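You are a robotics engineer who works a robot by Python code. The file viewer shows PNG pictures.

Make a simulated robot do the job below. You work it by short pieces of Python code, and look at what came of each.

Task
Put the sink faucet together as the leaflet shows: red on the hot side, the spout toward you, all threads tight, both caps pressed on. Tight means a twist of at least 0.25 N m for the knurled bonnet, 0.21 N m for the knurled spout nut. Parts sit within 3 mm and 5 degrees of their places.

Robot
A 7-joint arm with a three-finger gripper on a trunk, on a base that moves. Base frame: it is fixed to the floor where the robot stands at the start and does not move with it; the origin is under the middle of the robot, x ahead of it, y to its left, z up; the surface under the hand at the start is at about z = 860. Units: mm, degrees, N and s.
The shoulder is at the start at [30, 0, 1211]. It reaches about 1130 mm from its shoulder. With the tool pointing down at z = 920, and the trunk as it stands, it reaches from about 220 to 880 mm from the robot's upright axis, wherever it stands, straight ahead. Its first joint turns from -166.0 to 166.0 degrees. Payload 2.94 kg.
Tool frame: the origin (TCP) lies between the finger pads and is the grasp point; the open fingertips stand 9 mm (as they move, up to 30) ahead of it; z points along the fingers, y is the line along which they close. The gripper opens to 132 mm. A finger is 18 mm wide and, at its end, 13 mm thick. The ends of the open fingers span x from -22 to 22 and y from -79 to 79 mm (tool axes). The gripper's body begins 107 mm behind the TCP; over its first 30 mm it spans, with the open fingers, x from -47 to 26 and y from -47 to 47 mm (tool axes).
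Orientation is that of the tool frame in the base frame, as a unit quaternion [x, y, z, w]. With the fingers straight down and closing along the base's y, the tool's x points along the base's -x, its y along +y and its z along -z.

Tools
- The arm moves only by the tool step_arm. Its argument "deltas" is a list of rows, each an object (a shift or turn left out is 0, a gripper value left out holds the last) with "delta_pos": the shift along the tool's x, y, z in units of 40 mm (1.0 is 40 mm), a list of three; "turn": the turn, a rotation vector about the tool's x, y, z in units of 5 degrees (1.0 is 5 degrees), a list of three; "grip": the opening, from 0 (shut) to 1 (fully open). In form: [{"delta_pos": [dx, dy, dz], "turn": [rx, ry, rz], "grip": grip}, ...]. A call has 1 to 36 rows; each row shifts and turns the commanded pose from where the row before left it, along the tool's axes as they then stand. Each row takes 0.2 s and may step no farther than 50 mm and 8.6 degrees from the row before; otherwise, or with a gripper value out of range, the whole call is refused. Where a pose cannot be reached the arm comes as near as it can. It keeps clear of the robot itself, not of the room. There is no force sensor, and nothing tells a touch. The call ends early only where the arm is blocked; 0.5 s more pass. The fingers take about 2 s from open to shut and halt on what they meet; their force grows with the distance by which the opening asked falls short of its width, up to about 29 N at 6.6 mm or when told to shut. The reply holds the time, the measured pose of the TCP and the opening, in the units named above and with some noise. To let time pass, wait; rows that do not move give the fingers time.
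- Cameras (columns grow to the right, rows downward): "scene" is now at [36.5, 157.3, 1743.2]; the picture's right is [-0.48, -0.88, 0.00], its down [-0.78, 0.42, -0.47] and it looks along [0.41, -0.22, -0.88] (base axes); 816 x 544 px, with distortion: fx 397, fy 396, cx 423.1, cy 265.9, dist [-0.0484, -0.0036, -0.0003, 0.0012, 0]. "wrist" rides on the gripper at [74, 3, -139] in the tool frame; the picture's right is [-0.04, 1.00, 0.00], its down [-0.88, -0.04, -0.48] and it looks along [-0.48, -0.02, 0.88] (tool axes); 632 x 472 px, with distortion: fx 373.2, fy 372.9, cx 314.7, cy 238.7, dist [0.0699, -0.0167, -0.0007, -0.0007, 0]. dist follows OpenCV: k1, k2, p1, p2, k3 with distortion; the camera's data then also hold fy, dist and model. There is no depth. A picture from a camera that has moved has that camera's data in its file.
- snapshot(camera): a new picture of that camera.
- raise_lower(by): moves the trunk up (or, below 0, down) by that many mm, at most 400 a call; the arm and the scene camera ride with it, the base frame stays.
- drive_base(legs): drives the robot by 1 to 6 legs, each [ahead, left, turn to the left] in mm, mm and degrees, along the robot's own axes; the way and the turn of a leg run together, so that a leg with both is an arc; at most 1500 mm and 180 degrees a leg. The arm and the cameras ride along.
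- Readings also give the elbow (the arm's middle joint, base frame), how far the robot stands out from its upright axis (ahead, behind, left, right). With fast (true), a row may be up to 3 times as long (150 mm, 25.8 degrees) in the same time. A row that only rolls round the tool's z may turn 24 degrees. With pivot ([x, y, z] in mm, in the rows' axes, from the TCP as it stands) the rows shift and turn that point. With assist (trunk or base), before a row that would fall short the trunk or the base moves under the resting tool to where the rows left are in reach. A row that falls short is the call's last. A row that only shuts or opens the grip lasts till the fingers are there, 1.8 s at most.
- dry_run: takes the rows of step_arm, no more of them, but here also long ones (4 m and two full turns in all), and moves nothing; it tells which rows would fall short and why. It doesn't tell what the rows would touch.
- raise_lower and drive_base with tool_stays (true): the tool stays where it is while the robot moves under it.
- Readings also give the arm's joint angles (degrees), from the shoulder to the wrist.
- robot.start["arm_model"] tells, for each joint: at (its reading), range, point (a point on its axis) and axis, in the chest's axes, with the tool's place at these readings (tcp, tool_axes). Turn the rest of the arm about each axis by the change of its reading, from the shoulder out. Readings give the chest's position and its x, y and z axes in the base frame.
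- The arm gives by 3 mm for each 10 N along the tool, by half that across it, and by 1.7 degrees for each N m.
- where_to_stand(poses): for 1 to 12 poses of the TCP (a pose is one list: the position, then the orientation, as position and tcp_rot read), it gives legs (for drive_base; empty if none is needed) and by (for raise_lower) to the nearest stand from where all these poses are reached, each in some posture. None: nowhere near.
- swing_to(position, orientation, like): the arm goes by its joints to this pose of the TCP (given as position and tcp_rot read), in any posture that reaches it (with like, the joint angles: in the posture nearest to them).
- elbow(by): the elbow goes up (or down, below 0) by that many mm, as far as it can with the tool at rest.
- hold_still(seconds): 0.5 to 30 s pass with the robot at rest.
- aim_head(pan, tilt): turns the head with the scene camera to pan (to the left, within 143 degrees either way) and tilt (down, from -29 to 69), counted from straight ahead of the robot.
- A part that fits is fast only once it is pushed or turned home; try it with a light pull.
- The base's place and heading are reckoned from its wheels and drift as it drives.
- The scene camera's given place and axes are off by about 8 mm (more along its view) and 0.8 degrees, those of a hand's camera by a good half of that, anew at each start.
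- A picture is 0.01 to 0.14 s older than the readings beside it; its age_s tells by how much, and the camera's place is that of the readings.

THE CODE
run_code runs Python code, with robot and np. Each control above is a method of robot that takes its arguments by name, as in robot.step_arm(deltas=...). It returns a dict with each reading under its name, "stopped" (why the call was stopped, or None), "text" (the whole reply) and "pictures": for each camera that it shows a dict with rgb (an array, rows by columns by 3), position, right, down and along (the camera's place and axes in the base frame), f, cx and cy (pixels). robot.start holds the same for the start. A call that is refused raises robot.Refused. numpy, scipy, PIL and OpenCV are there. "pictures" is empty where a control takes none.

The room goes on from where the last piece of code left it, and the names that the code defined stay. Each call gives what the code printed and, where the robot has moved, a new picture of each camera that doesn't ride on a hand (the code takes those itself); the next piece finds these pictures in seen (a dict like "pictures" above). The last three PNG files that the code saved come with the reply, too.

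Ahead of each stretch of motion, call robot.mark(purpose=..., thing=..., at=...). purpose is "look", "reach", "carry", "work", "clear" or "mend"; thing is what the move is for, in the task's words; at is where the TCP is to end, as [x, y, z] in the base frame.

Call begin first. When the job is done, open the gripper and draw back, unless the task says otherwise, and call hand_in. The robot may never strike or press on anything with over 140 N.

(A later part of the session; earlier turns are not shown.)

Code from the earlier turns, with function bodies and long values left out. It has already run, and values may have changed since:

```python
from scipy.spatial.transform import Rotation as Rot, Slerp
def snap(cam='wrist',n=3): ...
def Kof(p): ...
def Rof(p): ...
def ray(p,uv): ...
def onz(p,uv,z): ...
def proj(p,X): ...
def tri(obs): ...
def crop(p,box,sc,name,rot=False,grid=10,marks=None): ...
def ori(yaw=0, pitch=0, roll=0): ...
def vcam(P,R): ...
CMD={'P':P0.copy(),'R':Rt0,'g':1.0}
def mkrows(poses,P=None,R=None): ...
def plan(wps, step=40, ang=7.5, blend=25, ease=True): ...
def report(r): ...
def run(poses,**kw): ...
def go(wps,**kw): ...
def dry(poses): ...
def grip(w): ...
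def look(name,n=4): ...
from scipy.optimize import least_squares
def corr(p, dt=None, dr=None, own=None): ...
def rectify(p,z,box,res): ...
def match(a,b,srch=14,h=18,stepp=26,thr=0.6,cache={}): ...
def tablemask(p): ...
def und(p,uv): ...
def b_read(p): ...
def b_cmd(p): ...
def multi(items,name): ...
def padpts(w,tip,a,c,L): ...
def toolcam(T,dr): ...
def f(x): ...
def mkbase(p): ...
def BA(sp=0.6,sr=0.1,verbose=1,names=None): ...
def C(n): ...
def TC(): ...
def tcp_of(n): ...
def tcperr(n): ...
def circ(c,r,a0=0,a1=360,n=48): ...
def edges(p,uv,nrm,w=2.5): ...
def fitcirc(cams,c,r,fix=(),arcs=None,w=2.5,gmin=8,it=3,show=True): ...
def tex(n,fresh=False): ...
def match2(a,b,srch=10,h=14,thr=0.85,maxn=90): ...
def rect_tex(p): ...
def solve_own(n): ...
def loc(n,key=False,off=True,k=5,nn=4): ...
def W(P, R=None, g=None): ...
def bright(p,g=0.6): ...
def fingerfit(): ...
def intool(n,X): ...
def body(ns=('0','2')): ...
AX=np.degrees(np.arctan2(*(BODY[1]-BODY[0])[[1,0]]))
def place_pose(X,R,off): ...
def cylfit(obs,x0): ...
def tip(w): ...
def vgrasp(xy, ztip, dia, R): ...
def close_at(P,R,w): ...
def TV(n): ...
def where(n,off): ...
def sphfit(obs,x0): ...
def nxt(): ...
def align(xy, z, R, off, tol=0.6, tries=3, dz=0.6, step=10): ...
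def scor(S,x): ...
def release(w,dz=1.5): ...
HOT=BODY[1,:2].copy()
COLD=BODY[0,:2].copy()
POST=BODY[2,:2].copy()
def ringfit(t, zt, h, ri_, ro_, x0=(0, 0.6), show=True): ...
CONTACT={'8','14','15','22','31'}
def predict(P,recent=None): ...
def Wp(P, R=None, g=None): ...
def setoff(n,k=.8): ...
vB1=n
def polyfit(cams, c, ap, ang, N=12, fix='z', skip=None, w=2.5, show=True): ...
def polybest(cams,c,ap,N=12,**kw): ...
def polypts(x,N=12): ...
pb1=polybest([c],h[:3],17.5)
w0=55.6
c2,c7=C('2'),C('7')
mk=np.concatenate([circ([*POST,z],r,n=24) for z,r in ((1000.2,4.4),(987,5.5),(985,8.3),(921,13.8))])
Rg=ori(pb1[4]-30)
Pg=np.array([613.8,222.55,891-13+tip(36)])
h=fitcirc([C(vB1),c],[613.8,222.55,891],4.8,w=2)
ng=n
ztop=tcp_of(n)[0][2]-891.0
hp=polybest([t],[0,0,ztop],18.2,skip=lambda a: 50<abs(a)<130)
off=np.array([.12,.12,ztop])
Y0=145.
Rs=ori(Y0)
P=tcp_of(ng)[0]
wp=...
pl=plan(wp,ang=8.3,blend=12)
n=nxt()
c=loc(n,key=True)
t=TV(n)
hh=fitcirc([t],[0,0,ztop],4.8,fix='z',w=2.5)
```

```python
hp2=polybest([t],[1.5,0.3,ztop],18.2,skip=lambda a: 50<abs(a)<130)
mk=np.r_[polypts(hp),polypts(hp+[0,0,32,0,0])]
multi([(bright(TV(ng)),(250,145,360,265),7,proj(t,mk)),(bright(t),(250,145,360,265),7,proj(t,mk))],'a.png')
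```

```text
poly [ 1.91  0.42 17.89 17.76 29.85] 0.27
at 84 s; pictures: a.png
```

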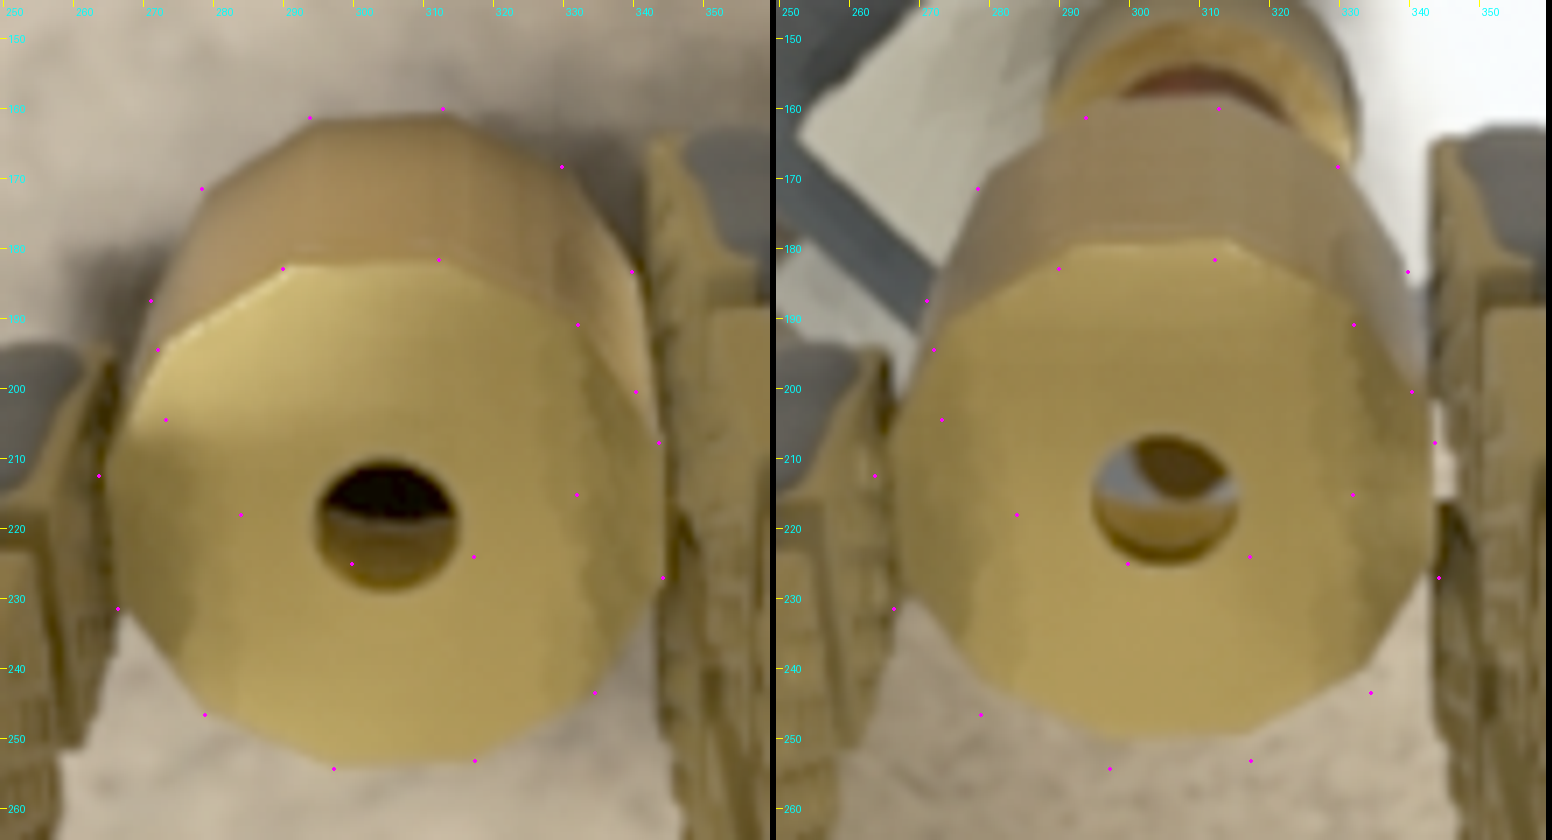

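```python
def held_poly(n,z0,ap=18.22,x0=(0,0)):
    t=TV(n); return polybest([t],[*x0,z0],ap,fix='r',skip=lambda a: 50<abs(a)<130)
hp2=held_poly(n,22); hh=fitcirc([t],[0,0,hp2[2]],4.8,fix='z',w=2.5)
held_poly(ng,18)
n=nxt(); c=loc(n); hp3=held_poly(n,22); t=TV(n)
mk=np.r_[polypts(hp3),polypts(hp3+[0,0,32,0,0])]
crop(bright(t),(250,145,360,265),7,'a.png',marks=proj(t,mk))
```

```text
poly [ 0.02  0.2  21.96 18.22 29.56] 0.27
circle [ 0.07  0.19 21.96  4.89] n [60] med 0.09
poly [ 0.12  0.02 17.89 18.22 28.85] 0.19
view 43 fit (410, np.float64(0.29)) own [ 1.24  0.33 -0.76  0.05 -0.05  0.04] TCP [ 489.06   26.5  1029.67] tcp-cmd [ 1.42 -0.9   1.08] [-0.03 -0.   -0.15]
poly [ 0.01  0.22 21.98 18.22 29.55] 0.29
at 84 s; pictures: a.png
```

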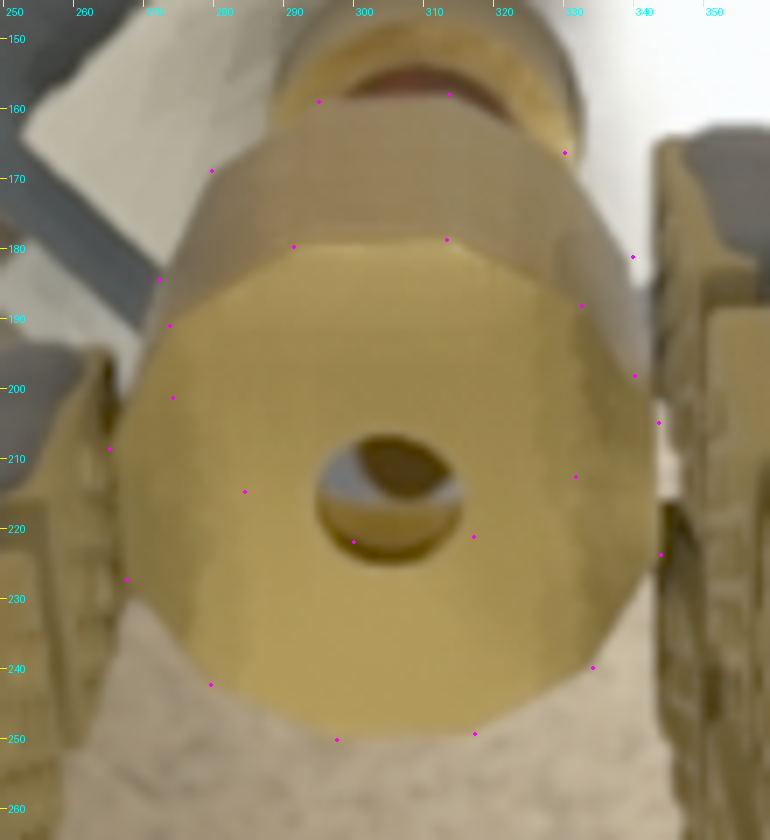

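```python
ztop=22.0; off=np.array([.04,.2,ztop])
print('tip seen',onz(c,[(307.5,215.8),(300.5,208.5)],995.8),HOT)
n,ok=align(HOT,1008.3,Rs,off,tol=1.0,tries=2,dz=0)
assert ok
go([W(place_pose([*HOT,1005],Rs,off),Rs),W(place_pose([*HOT,995],Rs,off),Rs)],step=5,blend=.3)
n=nxt(); c=loc(n); e=where(n,off); print('end',e,e[:2]-HOT); held_poly(n,22)
crop(bright(c,.6),(250,145,360,265),6,'a.png')
```

```text
tip seen [[484.27  28.83 995.8 ]
 [489.56  29.11 995.8 ]] [487.1   26.59]
t 84.2 pos [ 488.3   25.5 1030.9] err [ 2.22 -2.14  1.72] rerr [-0.08, 0.14, -0.32] w 36.1 J [-3.3, 0.6, 34.3, 106.9, 0.0, 38.0, -141.5]  
view 44 fit (408, np.float64(0.32)) own [-0.38  0.32 -0.61  0.1  -0.13  0.03] TCP [ 487.09   26.65 1030.38] tcp-cmd [ 1.01 -1.    1.19] [-0.02 -0.02 -0.26]
   end [ 487.02   26.46 1008.38] miss [-0.08 -0.14]
t 85.4 pos [ 486.    25.3 1016.6] err [-0.39 -2.42  0.8 ] rerr [-0.08, 0.14, -0.35] w 36.1 J [-3.2, 1.5, 35.2, 106.8, 0.0, 36.3, -141.5]  
view 45 fit (403, np.float64(0.29)) own [ 0.51  1.14 -0.07  0.06 -0.09  0.04] TCP [ 486.2    26.66 1016.76] tcp-cmd [-0.2  -1.06  0.96] [-0.02 -0.04 -0.28]
end [486.13  26.47 994.76] [-0.97 -0.12]
poly [ 0.01  0.23 21.97 18.22 29.58] 0.26
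at 85 s; pictures: scene, a.png
```

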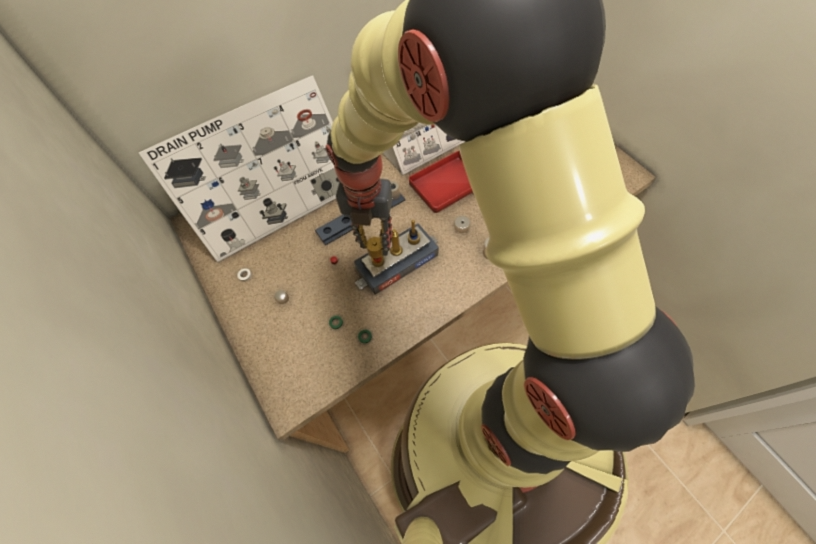

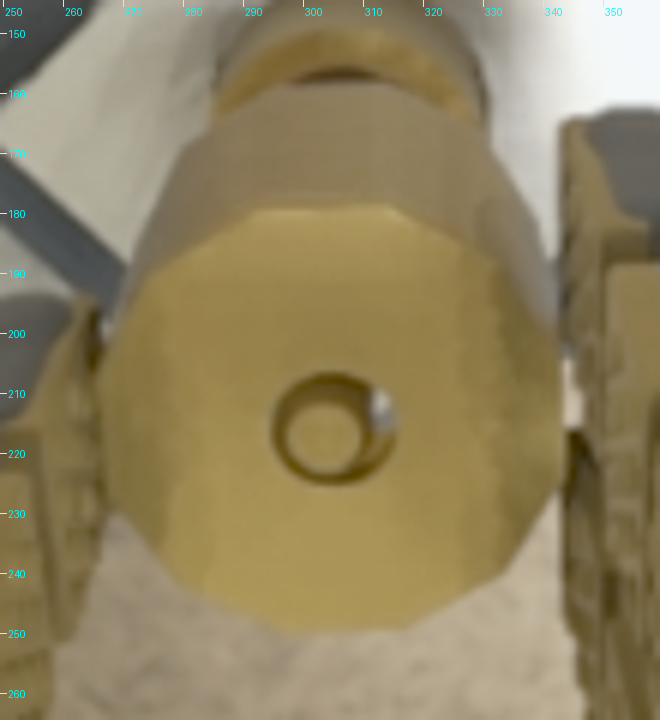

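```python
n,ok=align(HOT,967.5,Rs,off,tol=1.0,tries=2,dz=.3,step=15)
assert ok
go([W(place_pose([*HOT,966],Rs,off),Rs),W(place_pose([*HOT,960.5],Rs,off),Rs)],step=3,blend=.3)
n=nxt(); c=loc(n,off=False); CONTACT.add(n); hp=held_poly(n,22); e=where(n,hp[:3]); print('top',e,e[:2]-HOT)
crop(bright(c,.6),(250,135,360,275),6,'a.png')
```

```text
t 86.5 pos [486.7  26.8 990.3] err [-0.64 -0.98  1.82] rerr [-0.11, 0.02, -0.36] w 36.1 J [-3.3, 3.8, 36.8, 106.1, -0.1, 33.1, -141.4]  
view 46 fit (405, np.float64(0.32)) own [ 1.74  0.52 -1.03  0.11 -0.04 -0.03] TCP [488.12  27.57 989.11] tcp-cmd [ 0.78 -0.22  0.63] [-0.04 -0.04 -0.29]
   end [488.05  27.37 967.11] miss [0.95 0.77]
t 87.0 pos [486.5  25.5 988.9] err [-0.01 -1.6   0.45] rerr [-0.05, -0.12, -0.36] w 36.1 J [-3.2, 3.6, 36.9, 106.3, 0.0, 33.0, -141.6]  
view 47 fit (407, np.float64(0.32)) own [ 1.28  0.65 -0.11  0.06  0.02  0.02] TCP [486.67  26.31 989.37] tcp-cmd [ 0.16 -0.79  0.92] [-0.01 -0.06 -0.3 ]
   end [486.6   26.13 967.37] miss [-0.5  -0.47]
t 88.1 pos [486.9  26.8 982.7] err [-0.11 -0.76  1.18] rerr [-0.04, -0.13, -0.37] w 36.1 J [-3.2, 4.3, 37.3, 106.0, 0.0, 32.2, -141.6]  
view 48 fit (396, np.float64(0.31)) own [ 0.55  0.68 -0.51  0.02 -0.04  0.02] TCP [487.14  26.29 982.15] tcp-cmd [ 0.12 -1.28  0.63] [-0.02 -0.07 -0.29]
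poly [ 0.17  0.3  21.42 18.22 29.7 ] 0.49
top [487.12  25.94 960.73] [ 0.02 -0.66]
at 88 s; pictures: scene, a.png
```

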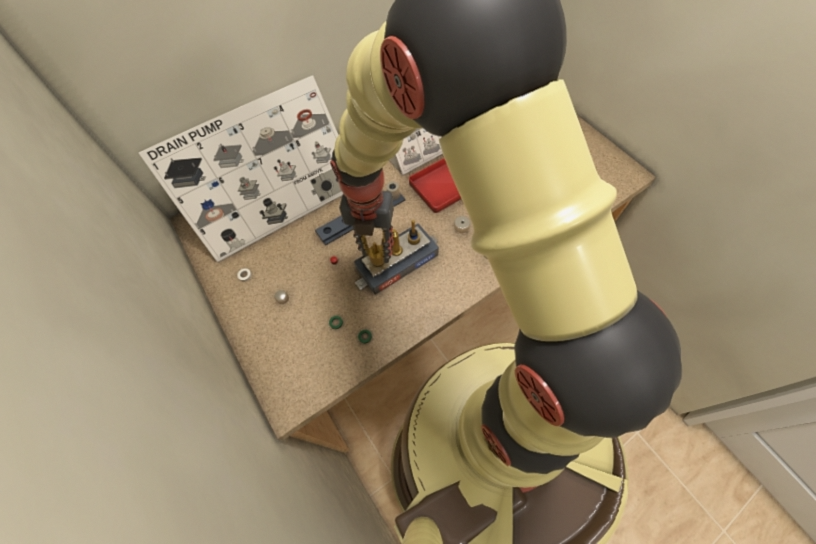

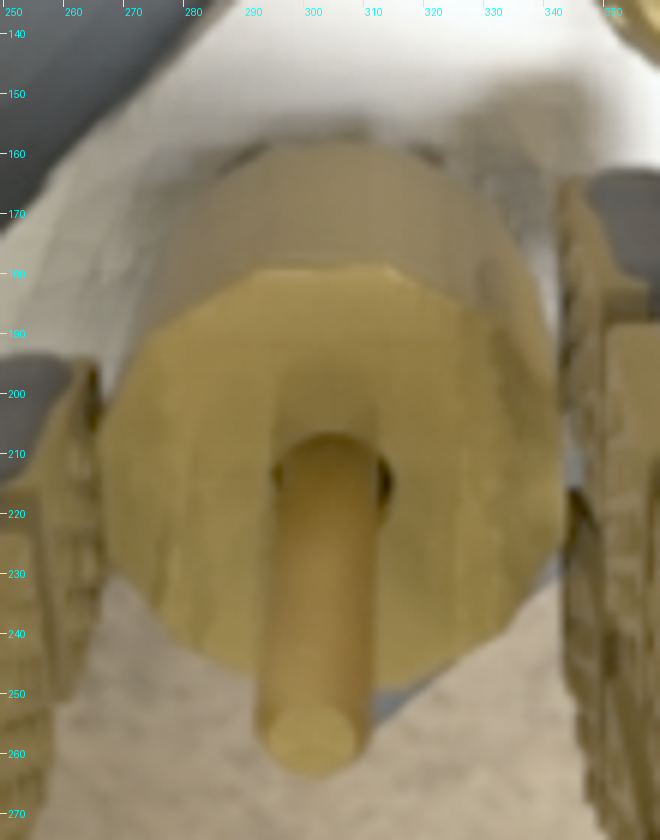

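```python
def state(z0=22,ap=18.22,xy=None,pic=None):
    n=nxt(); c=loc(n,off=False); CONTACT.add(n); hp=held_poly(n,z0,ap); e=where(n,[hp[0],hp[1],hp[2]]); print('   top',e,'TCPz-ztop',round(tcp_of(n)[0][2]-z0,2))
    if pic: crop(bright(c,.6),(240,135,370,285),6,pic,marks=proj(TV(n),polypts(hp)))
    return n,hp
P=CMD['P'].copy()
run([(P+[0,.3,-2],CMD['R'],None),(P+[0,.4,-4.5],CMD['R'],None)])
n,hp=state(pic='a.png')
```

```text
t 88.7 pos [485.8  27.2 979.6] err [-1.21 -0.76  2.58] rerr [-0.08, 0.13, -0.37] w 36.1 J [-3.3, 4.6, 37.4, 105.8, -0.1, 32.1, -141.4]  
view 49 fit (396, np.float64(0.32)) own [ 1.54 -0.14  0.15  0.07 -0.05  0.03] TCP [487.17  26.66 980.21] tcp-cmd [ 0.16 -1.31  3.2 ] [-0.05  0.02 -0.3 ]
poly [-0.1   0.25 21.93 18.22  1.05] 0.51
   top [486.93  26.5  958.28] TCPz-ztop 958.21
at 89 s; pictures: scene, a.png
```

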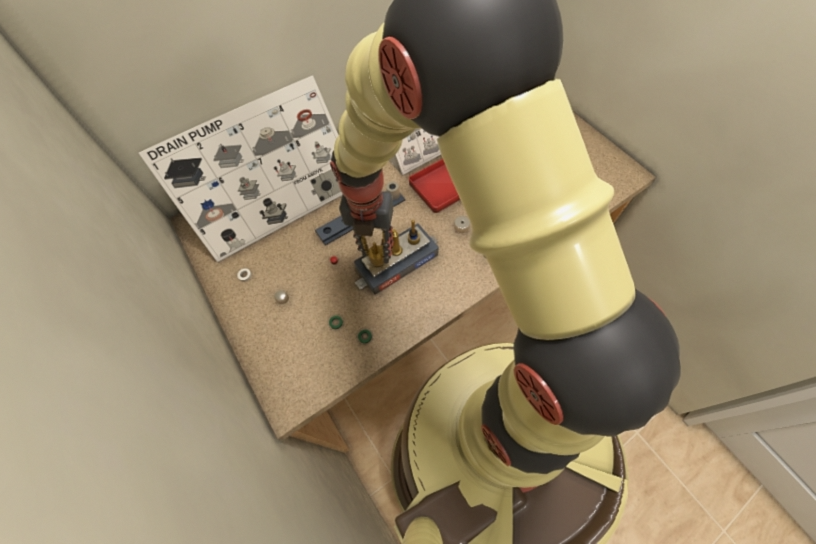

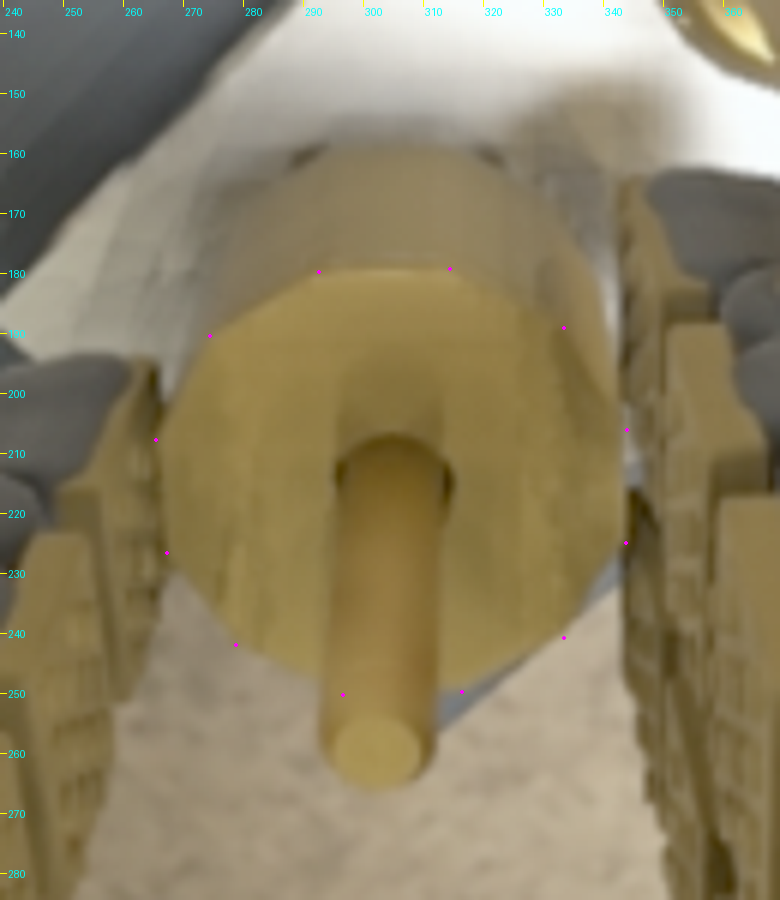

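```python
def yaw_of(R): v=R.apply([0,1,0]); return np.degrees(np.arctan2(-v[0],v[1]))
def turn(deg,dz=0,rate=8.4,g=None):
    N=int(np.ceil(abs(deg)/rate)); P=CMD['P'].copy(); R=CMD['R']
    return run([(P+[0,0,dz*(i+1)/N],R*Rot.from_euler('z',deg*(i+1)/N,degrees=True),g if i==0 else None) for i in range(N)])
robot.mark(purpose='work',thing='knurled bonnet',at=[*HOT,977])
turn(100,dz=0,rate=12.5)
n,hp=state(pic='a.png'); print(yaw_of(CMD['R']))
```

```text
t 90.8 pos [485.9  27.3 979.1] err [-1.11 -0.66  2.08] rerr [0.01, 0.24, -0.06] w 36.1 J [-3.2, 4.8, 37.4, 105.7, 0.0, 32.2, -41.7]  
view 50 fit (406, np.float64(0.31)) own [ 1.6  -1.16  0.32  0.01 -0.05  0.1 ] TCP [487.44  26.47 979.74] tcp-cmd [ 0.43 -1.49  2.72] [-0.05  0.15 -0.  ]
poly [ 0.17  0.33 21.52 18.22  0.47] 0.19
   top [487.02  26.56 958.22] TCPz-ztop 957.74
45.09126413978985
at 91 s; pictures: scene, a.png
```

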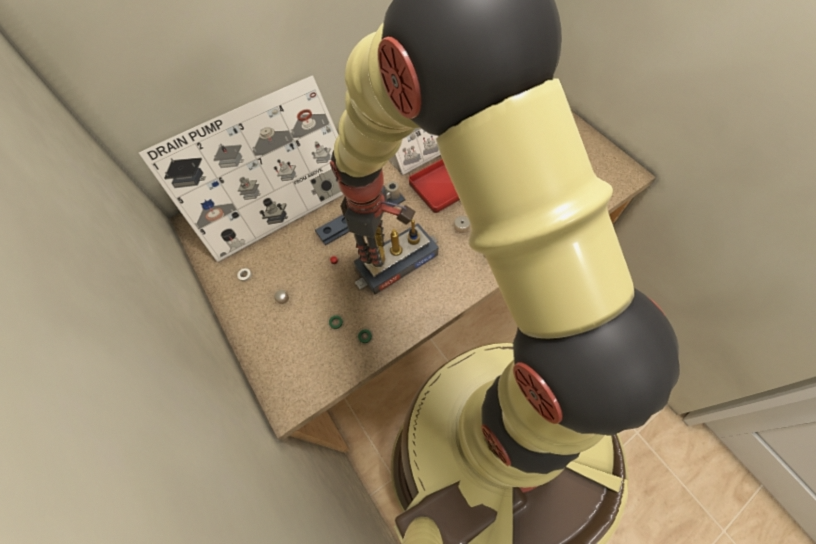

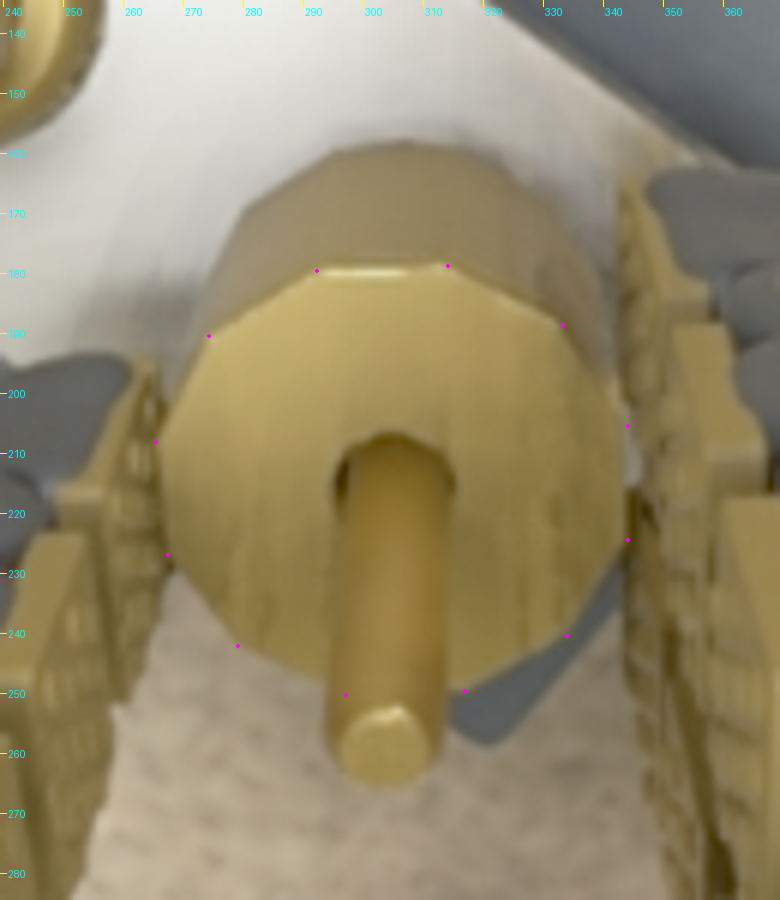

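```python
turn(90,rate=12)
n,hp=state(); print(yaw_of(CMD['R']))
if abs(tcperr(n)[1][2])<.7:
    turn(88,rate=11)
    n,hp=state(pic='a.png'); print(yaw_of(CMD['R']))
```

```text
t 92.7 pos [486.2  26.2 978.7] err [-0.81 -1.76  1.68] rerr [0.08, 0.19, -0.27] w 36.1 J [-3.2, 4.7, 37.4, 105.7, 0.2, 32.1, 48.1]  
view 51 fit (403, np.float64(0.29)) own [ 0.48 -0.59 -0.2  -0.04 -0.03  0.27] TCP [487.2   26.3  979.25] tcp-cmd [ 0.19 -1.66  2.23] [0.03 0.16 0.02]
poly [-0.28  0.04 22.32 18.22  0.06] 0.28
   top [487.36  26.15 956.93] TCPz-ztop 957.25
-44.90873324886702
t 94.8 pos [486.1  26.2 978.3] err [-0.91 -1.76  1.28] rerr [0.01, 0.24, -0.32] w 36.1 J [-3.2, 4.7, 37.5, 105.8, 0.1, 32.0, 136.3]  
view 52 fit (357, np.float64(0.32)) own [ 0.39  0.73  0.17 -0.03 -0.05  0.06] TCP [487.03  26.49 978.75] tcp-cmd [ 0.02 -1.48  1.73] [ 0.02  0.12 -0.19]
poly [-0.25  0.24 22.1  18.22 29.02] 0.46
   top [486.98  26.15 956.65] TCPz-ztop 956.75
-132.9087358192532
at 95 s; pictures: scene, a.png
```

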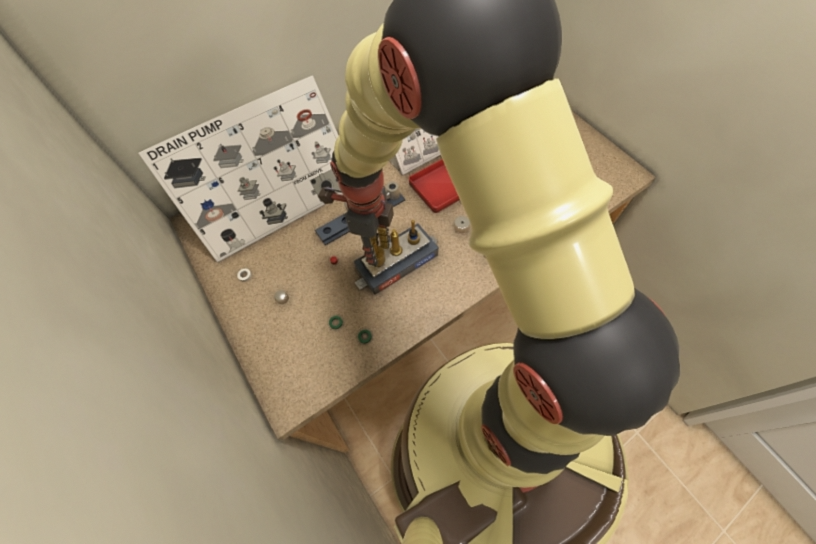

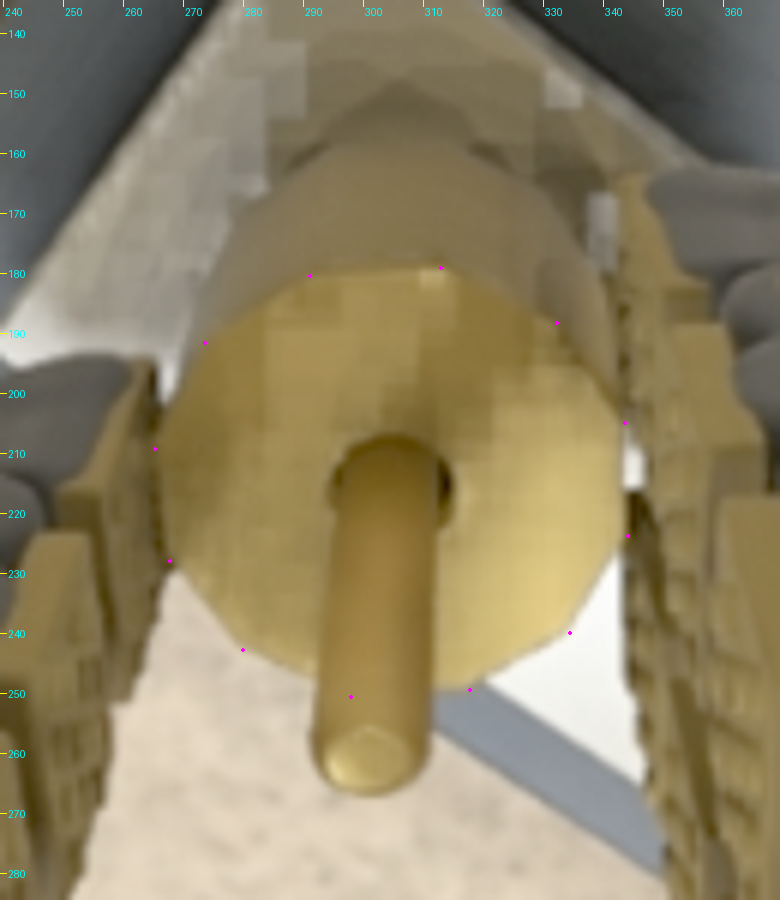

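```python
def roll_rows(P,R,deg,rate=23):
    N=int(np.ceil(abs(deg)/rate)); return [(P,R*Rot.from_euler('z',deg*(i+1)/N,degrees=True),None) for i in range(N)]
def regrip(back,dzg,away,wopen=43,wclose=27,lift=22,shift=(0,0)):
    P=CMD['P'].copy(); R=CMD['R']; Pu=P+[away[0],away[1],lift]; Pd=P+[shift[0],shift[1],dzg]
    rows=[(P,R,wopen/132)]
    if lift: rows+=[(P+[0,0,lift*.6],R,None),(Pu,R,None)]
    else: Pu=P
    rr=roll_rows(Pu,R,-back); R2=rr[-1][1]; rows+=rr
    if lift: rows+=[(Pd+[0,0,lift*.6],R2,None)]
    rows+=[(Pd,R2,None),(Pd,R2,wclose/132)]
    return run(rows)
AW=np.array([np.cos(np.radians(AX)),np.sin(np.radians(AX))])
regrip(270,-3,AW*3)
n,hp=state(z0=19,pic='a.png'); print(yaw_of(CMD['R']))
```

```text
t 99.9 pos [487.4  26.3 976.6] err [ 0.39 -1.66  2.58] rerr [-0.11, 0.02, -0.16] w 36.1 J [-3.3, 4.9, 37.8, 105.6, -0.2, 31.6, -133.6]  
view 53 fit (404, np.float64(0.31)) own [ 0.43  0.5  -0.72  0.05  0.06  0.05] TCP [487.27  26.67 975.34] tcp-cmd [ 0.26 -1.29  1.33] [-0.1   0.11 -0.06]
poly [-0.3   0.3  18.64 18.22  0.96] 0.22
   top [486.81  26.62 956.71] TCPz-ztop 956.34
137.09126671017603
at 100 s; pictures: scene, a.png
```

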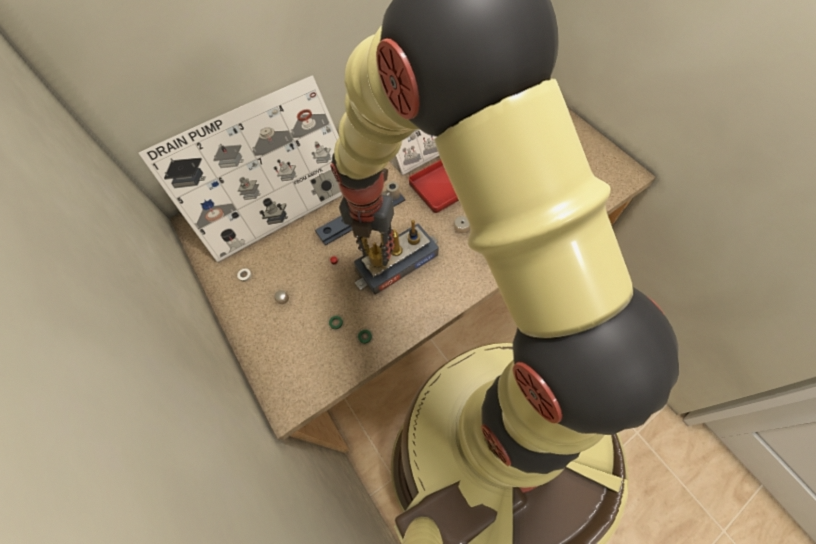

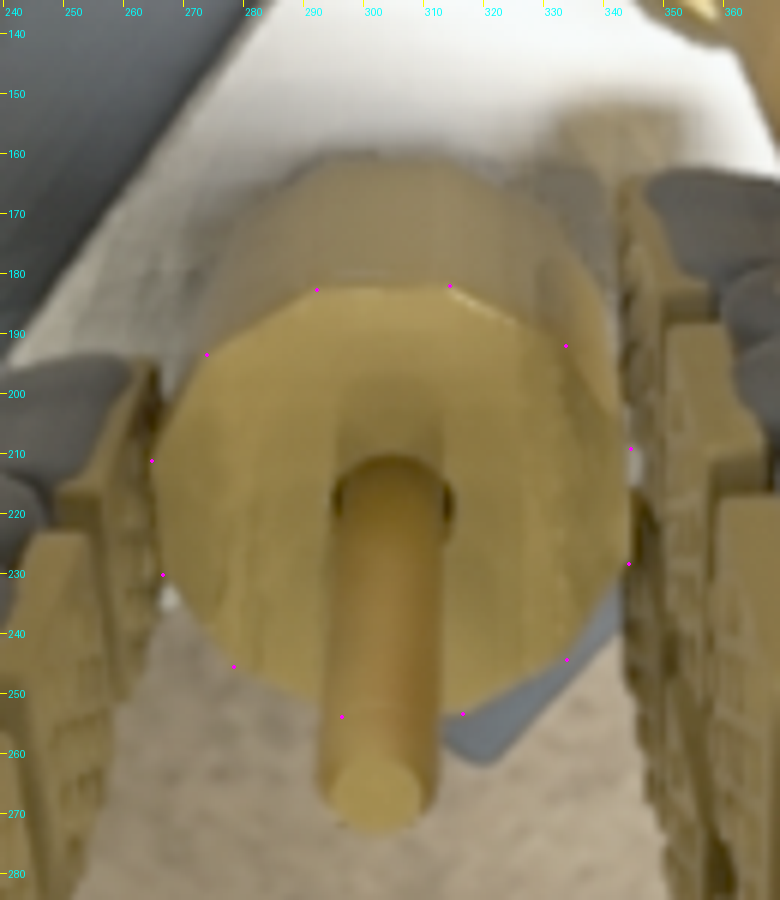

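```python
def tighten(chunks,z0,a0,ap=18.22,pitch=2.):
    for d in chunks:
        turn(d,dz=-pitch*d/360)
        n,hp=state(z0=z0,ap=ap,pic='a.png'); lag=tcperr(n)[1][2]; slip=(a0-hp[4]+15)%30-15
        print('   yaw',round(yaw_of(CMD['R']),1),'lag',round(lag,2),'slip',round(slip,1))
        if lag>.6 or abs(slip)>3.5: return n,hp,True
    return n,hp,False
n,hp,tight=tighten([67,67,67,67],18.7,0.3)
```

```text
t 102.1 pos [487.4  26.4 976.3] err [ 0.39 -1.56  2.65] rerr [-0.04, 0.24, -0.45] w 36.1 J [-3.3, 5.1, 37.8, 105.4, -0.1, 31.8, -66.3]  
view 54 fit (421, np.float64(0.32)) own [ 0.63 -0.09 -0.87 -0.05 -0.05  0.08] TCP [487.39  26.59 975.14] tcp-cmd [ 0.38 -1.38  1.5 ] [-0.1   0.22 -0.32]
poly [ 0.12  0.35 17.92 18.22 29.25] 0.42
   top [486.95  26.56 957.23] TCPz-ztop 956.44
   yaw 70.1 lag -0.32 slip 1.1
t 104.0 pos [487.4  26.4 976.1] err [ 0.39 -1.56  2.83] rerr [-0.01, 0.21, -0.11] w 36.1 J [-3.2, 5.0, 37.8, 105.5, 0.1, 31.7, 0.2]  
view 55 fit (399, np.float64(0.25)) own [ 0.35  0.18 -1.26 -0.03  0.    0.08] TCP [487.32  26.43 974.88] tcp-cmd [ 0.31 -1.54  1.6 ] [-0.02  0.22  0.01]
poly [-0.07  0.12 18.45 18.22  0.33] 0.26
   top [487.31  26.54 956.43] TCPz-ztop 956.18
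   yaw 3.1 lag 0.01 slip -0.0
t 105.9 pos [487.   26.5 973.7] err [-0.01 -1.46  0.8 ] rerr [0.21, 0.12, -0.36] w 36.1 J [-3.2, 4.9, 37.9, 105.6, 0.1, 31.5, 67.4]  
view 56 fit (398, np.float64(0.25)) own [ 0.07 -0.48  0.4  -0.15 -0.02  0.08] TCP [487.13  26.38 974.51] tcp-cmd [ 0.12 -1.59  1.61] [ 0.02  0.13 -0.32]
poly [-0.52  0.   19.09 18.22 28.28] 0.39
   top [487.31  25.92 955.42] TCPz-ztop 955.81
   yaw -63.9 lag -0.32 slip 2.0
t 107.8 pos [487.   26.4 973.4] err [-0.01 -1.56  0.87] rerr [0.05, 0.13, -0.42] w 36.1 J [-3.1, 4.9, 37.9, 105.6, 0.3, 31.5, 134.1]  
view 57 fit (370, np.float64(0.34)) own [ 0.08  0.65  0.17  0.03 -0.06  0.01] TCP [487.08  26.48 974.14] tcp-cmd [ 0.07 -1.48  1.61] [ 0.1   0.11 -0.34]
poly [-0.34  0.17 18.79 18.22  0.39] 0.44
   top [486.94  26.15 955.35] TCPz-ztop 955.44
   yaw -130.9 lag -0.34 slip -0.1
at 108 s; pictures: scene, a.png
```

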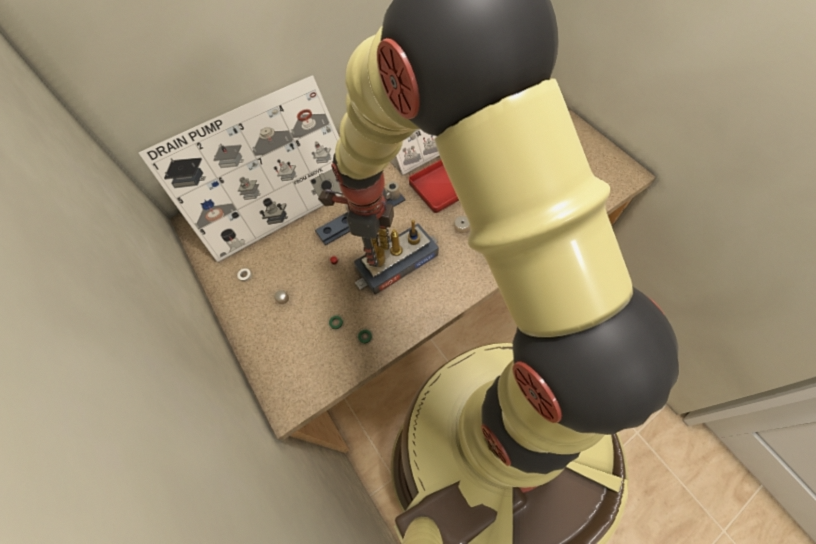

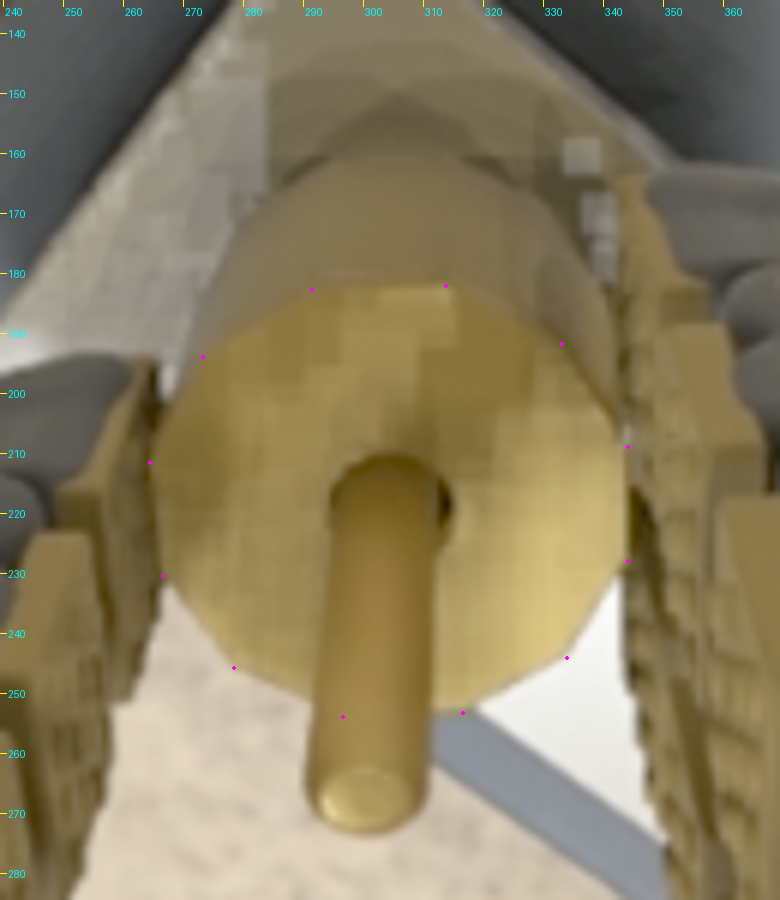

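```python
regrip(270,0,AW*3)
n,hp=state(z0=18.7)
n,hp,tight=tighten([67,67,67,67],18.7,0.)
```

```text
t 113.2 pos [485.3  27.1 977.2] err [-1.71 -0.86  4.67] rerr [-0.07, 0.13, -0.31] w 36.1 J [-3.3, 4.7, 38.0, 105.6, -0.1, 31.7, -135.4]  
view 58 fit (405, np.float64(0.32)) own [ 0.92  0.48 -0.81  0.06  0.    0.05] TCP [486.72  27.14 975.77] tcp-cmd [-0.29 -0.82  3.24] [-0.07  0.12 -0.23]
poly [ 0.48  0.24 20.14 18.22 29.98] 0.18
   top [486.87  26.62 955.64] TCPz-ztop 957.07
t 115.2 pos [486.3  26.9 975.5] err [-0.71 -1.06  3.34] rerr [0.05, 0.3, -0.39] w 36.1 J [-3.1, 4.8, 37.9, 105.4, 0.4, 31.7, -68.9]  
view 59 fit (409, np.float64(0.31)) own [ 0.87 -0.52 -0.33  0.04 -0.11  0.24] TCP [487.53  27.16 975.59] tcp-cmd [ 0.52 -0.8   3.43] [ 0.1   0.1  -0.15]
poly [ 0.8   0.36 19.42 18.22 29.12] 0.33
   top [486.9   26.55 956.17] TCPz-ztop 956.89
   yaw 72.1 lag -0.15 slip 0.9
t 117.3 pos [486.7  26.4 975.2] err [-0.31 -1.56  3.42] rerr [0.23, -0.12, -0.16] w 36.1 J [-3.2, 4.8, 37.9, 105.5, 0.4, 31.5, -2.0]  
view 60 fit (411, np.float64(0.25)) own [ 1.46 -0.09  0.09 -0.08  0.06 -0.03] TCP [487.9   26.41 975.29] tcp-cmd [ 0.89 -1.55  3.5 ] [ 0.16 -0.02 -0.16]
poly [ 0.5   0.12 20.27 18.22  0.1 ] 0.18
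   top [487.4   26.55 955.01] TCPz-ztop 956.59
   yaw 5.1 lag -0.16 slip -0.1
t 119.2 pos [487.2  26.4 974.6] err [ 0.19 -1.56  3.19] rerr [0.04, -0.17, -0.45] w 36.1 J [-3.2, 4.7, 38.0, 105.7, 0.0, 31.2, 65.5]  
view 61 fit (401, np.float64(0.26)) own [ 0.29 -0.41 -0.24 -0.03  0.    0.03] TCP [487.32  25.77 974.91] tcp-cmd [ 0.31 -2.2   3.5 ] [ 0.01 -0.17 -0.41]
poly [ 0.08  0.07 20.84 18.22 29.33] 0.51
   top [487.4   25.88 954.07] TCPz-ztop 956.21
   yaw -61.9 lag -0.41 slip 0.7
t 121.2 pos [487.1  25.3 974.9] err [ 0.09 -2.66  3.86] rerr [-0.26, -0.01, -0.42] w 36.1 J [-3.3, 4.8, 38.0, 105.6, -0.4, 31.4, 133.0]  
view 62 fit (381, np.float64(0.34)) own [-0.24  0.58 -0.74  0.01  0.03 -0.  ] TCP [486.61  26.13 974.53] tcp-cmd [-0.4  -1.84  3.49] [-0.23  0.01 -0.41]
poly [ 0.23  0.13 20.47 18.22 29.26] 0.49
   top [486.85  26.14 954.06] TCPz-ztop 955.83
   yaw -128.9 lag -0.41 slip 0.7
at 121 s; pictures: scene, a.png
```

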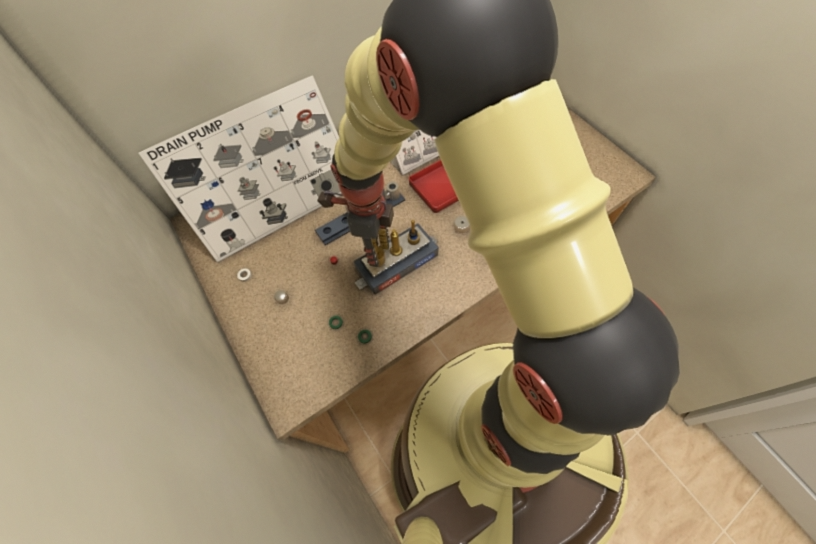

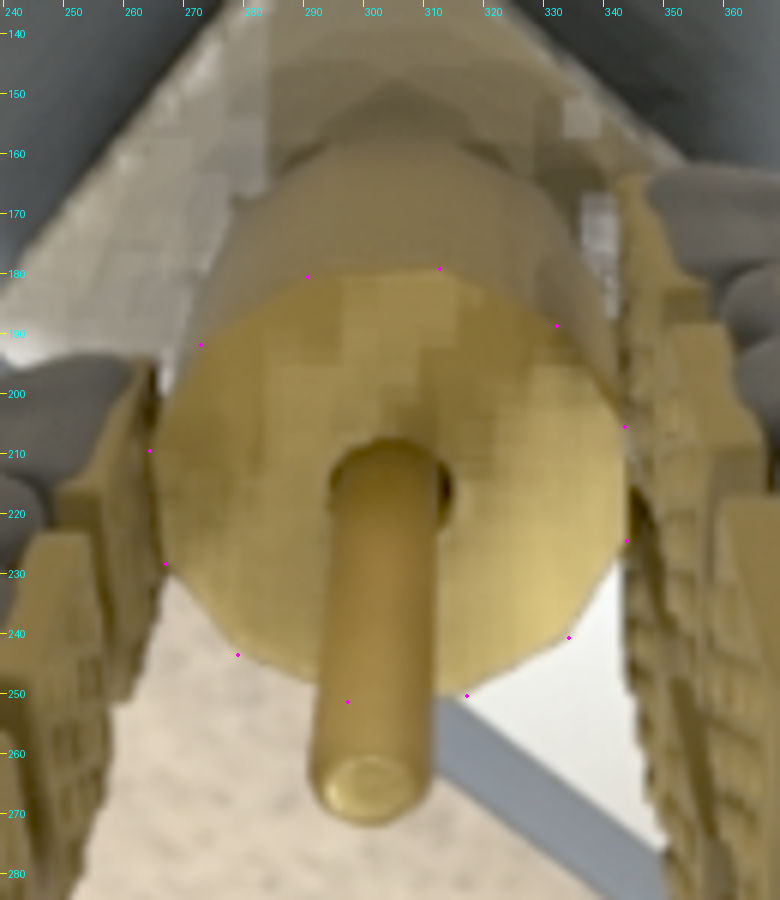

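```python
regrip(270,0,AW*3)
n,hp=state(z0=20); z0=hp[2]
n,hp,tight=tighten([67,67,67,70],z0,0.,pitch=1.7)
```

```text
t 126.4 pos [486.   28.3 975.1] err [-1.01  0.34  4.06] rerr [-0.33, 0.1, -0.35] w 36.1 J [-3.5, 4.8, 38.1, 105.3, -0.6, 31.7, -136.8]  
view 63 fit (404, np.float64(0.31)) own [ 0.96 -0.48 -0.41  0.05 -0.02  0.  ] TCP [487.22  26.77 975.47] tcp-cmd [ 0.2  -1.2   4.43] [-0.25  0.04 -0.33]
poly [-0.28  0.26 21.07 18.22 29.68] 0.29
   top [486.81  26.65 954.4 ] TCPz-ztop 955.47
t 128.4 pos [485.9  28.2 974.7] err [-1.11  0.24  3.98] rerr [0.02, 0.14, -0.35] w 36.1 J [-3.2, 4.8, 38.1, 105.4, 0.1, 31.7, -70.6]  
view 64 fit (414, np.float64(0.31)) own [ 1.33 -0.67  0.44 -0.   -0.07  0.08] TCP [487.29  26.54 975.26] tcp-cmd [ 0.28 -1.42  4.54] [-0.02  0.07 -0.21]
poly [ 0.    0.35 20.43 18.22 29.8 ] 0.3
   top [486.92  26.63 954.83] TCPz-ztop 954.19
   yaw 74.1 lag -0.21 slip 0.2
t 130.3 pos [486.9  26.5 975.9] err [-0.11 -1.46  5.49] rerr [0.0, -0.13, -0.44] w 36.1 J [-3.2, 4.6, 38.2, 105.5, 0.2, 31.4, -3.6]  
view 65 fit (417, np.float64(0.25)) own [ 0.78  0.49 -0.5   0.05  0.11  0.05] TCP [487.2   26.39 975.02] tcp-cmd [ 0.19 -1.58  4.62] [ 0.04 -0.02 -0.43]
poly [-0.2   0.1  21.01 18.22  0.3 ] 0.31
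   top [487.38  26.52 954.02] TCPz-ztop 953.95
   yaw 7.1 lag -0.43 slip -0.3
t 132.2 pos [487.1  26.5 975.6] err [ 0.09 -1.46  5.51] rerr [0.15, 0.02, -0.19] w 36.1 J [-3.2, 4.7, 38.2, 105.4, 0.2, 31.5, 63.1]  
view 66 fit (408, np.float64(0.28)) own [-0.17 -0.05 -1.11 -0.05 -0.03  0.02] TCP [487.09  26.35 974.66] tcp-cmd [ 0.08 -1.62  4.57] [ 0.05  0.01 -0.14]
poly [-0.45  0.3  21.58 18.22  0.69] 0.55
   top [487.57  26.13 953.08] TCPz-ztop 953.59
   yaw -59.9 lag -0.14 slip -0.7
t 134.3 pos [487.1  26.5 975.5] err [ 0.09 -1.46  5.74] rerr [0.05, 0.13, 0.32] w 36.1 J [-3.2, 4.8, 38.1, 105.4, 0.0, 31.6, 132.9]  
view 67 fit (379, np.float64(0.35)) own [-0.07  0.75 -1.11 -0.03 -0.04  0.1 ] TCP [487.07  26.54 974.37] tcp-cmd [ 0.06 -1.43  4.61] [-0.07  0.12  0.44]
poly [-0.45  0.11 21.35 18.22  0.05] 0.63
   top [486.82  26.1  953.02] TCPz-ztop 953.3
   yaw -129.9 lag 0.44 slip -0.0
at 134 s; pictures: scene, a.png
```

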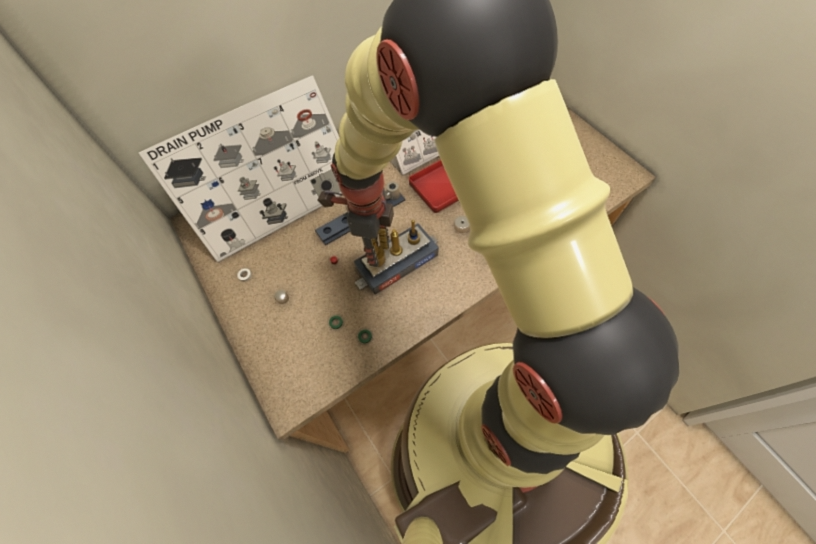

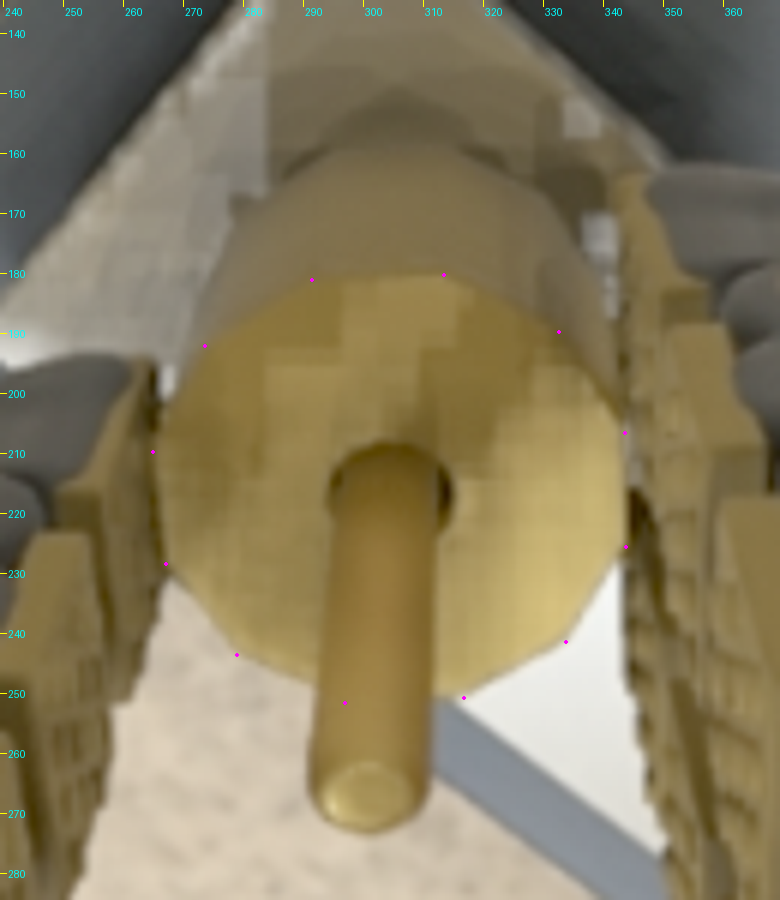

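```python
n,hp,tight=tighten([4.5],21.2,0.,pitch=0)
```

```text
t 134.8 pos [487.1  26.4 975.4] err [ 0.09 -1.56  5.64] rerr [0.1, 0.03, -0.05] w 36.1 J [-3.1, 4.8, 38.2, 105.4, 0.3, 31.5, 137.3]  
view 68 fit (369, np.float64(0.3)) own [-0.02  1.13 -0.21 -0.07  0.06  0.2 ] TCP [487.04  26.51 974.39] tcp-cmd [ 0.02 -1.46  4.63] [0.03 0.1  0.17]
poly [-0.55  0.08 21.51 18.22 27.85] 0.66
   top [486.67  26.07 952.88] TCPz-ztop 953.19
   yaw -134.4 lag 0.17 slip 2.1
at 135 s; pictures: scene, a.png
```

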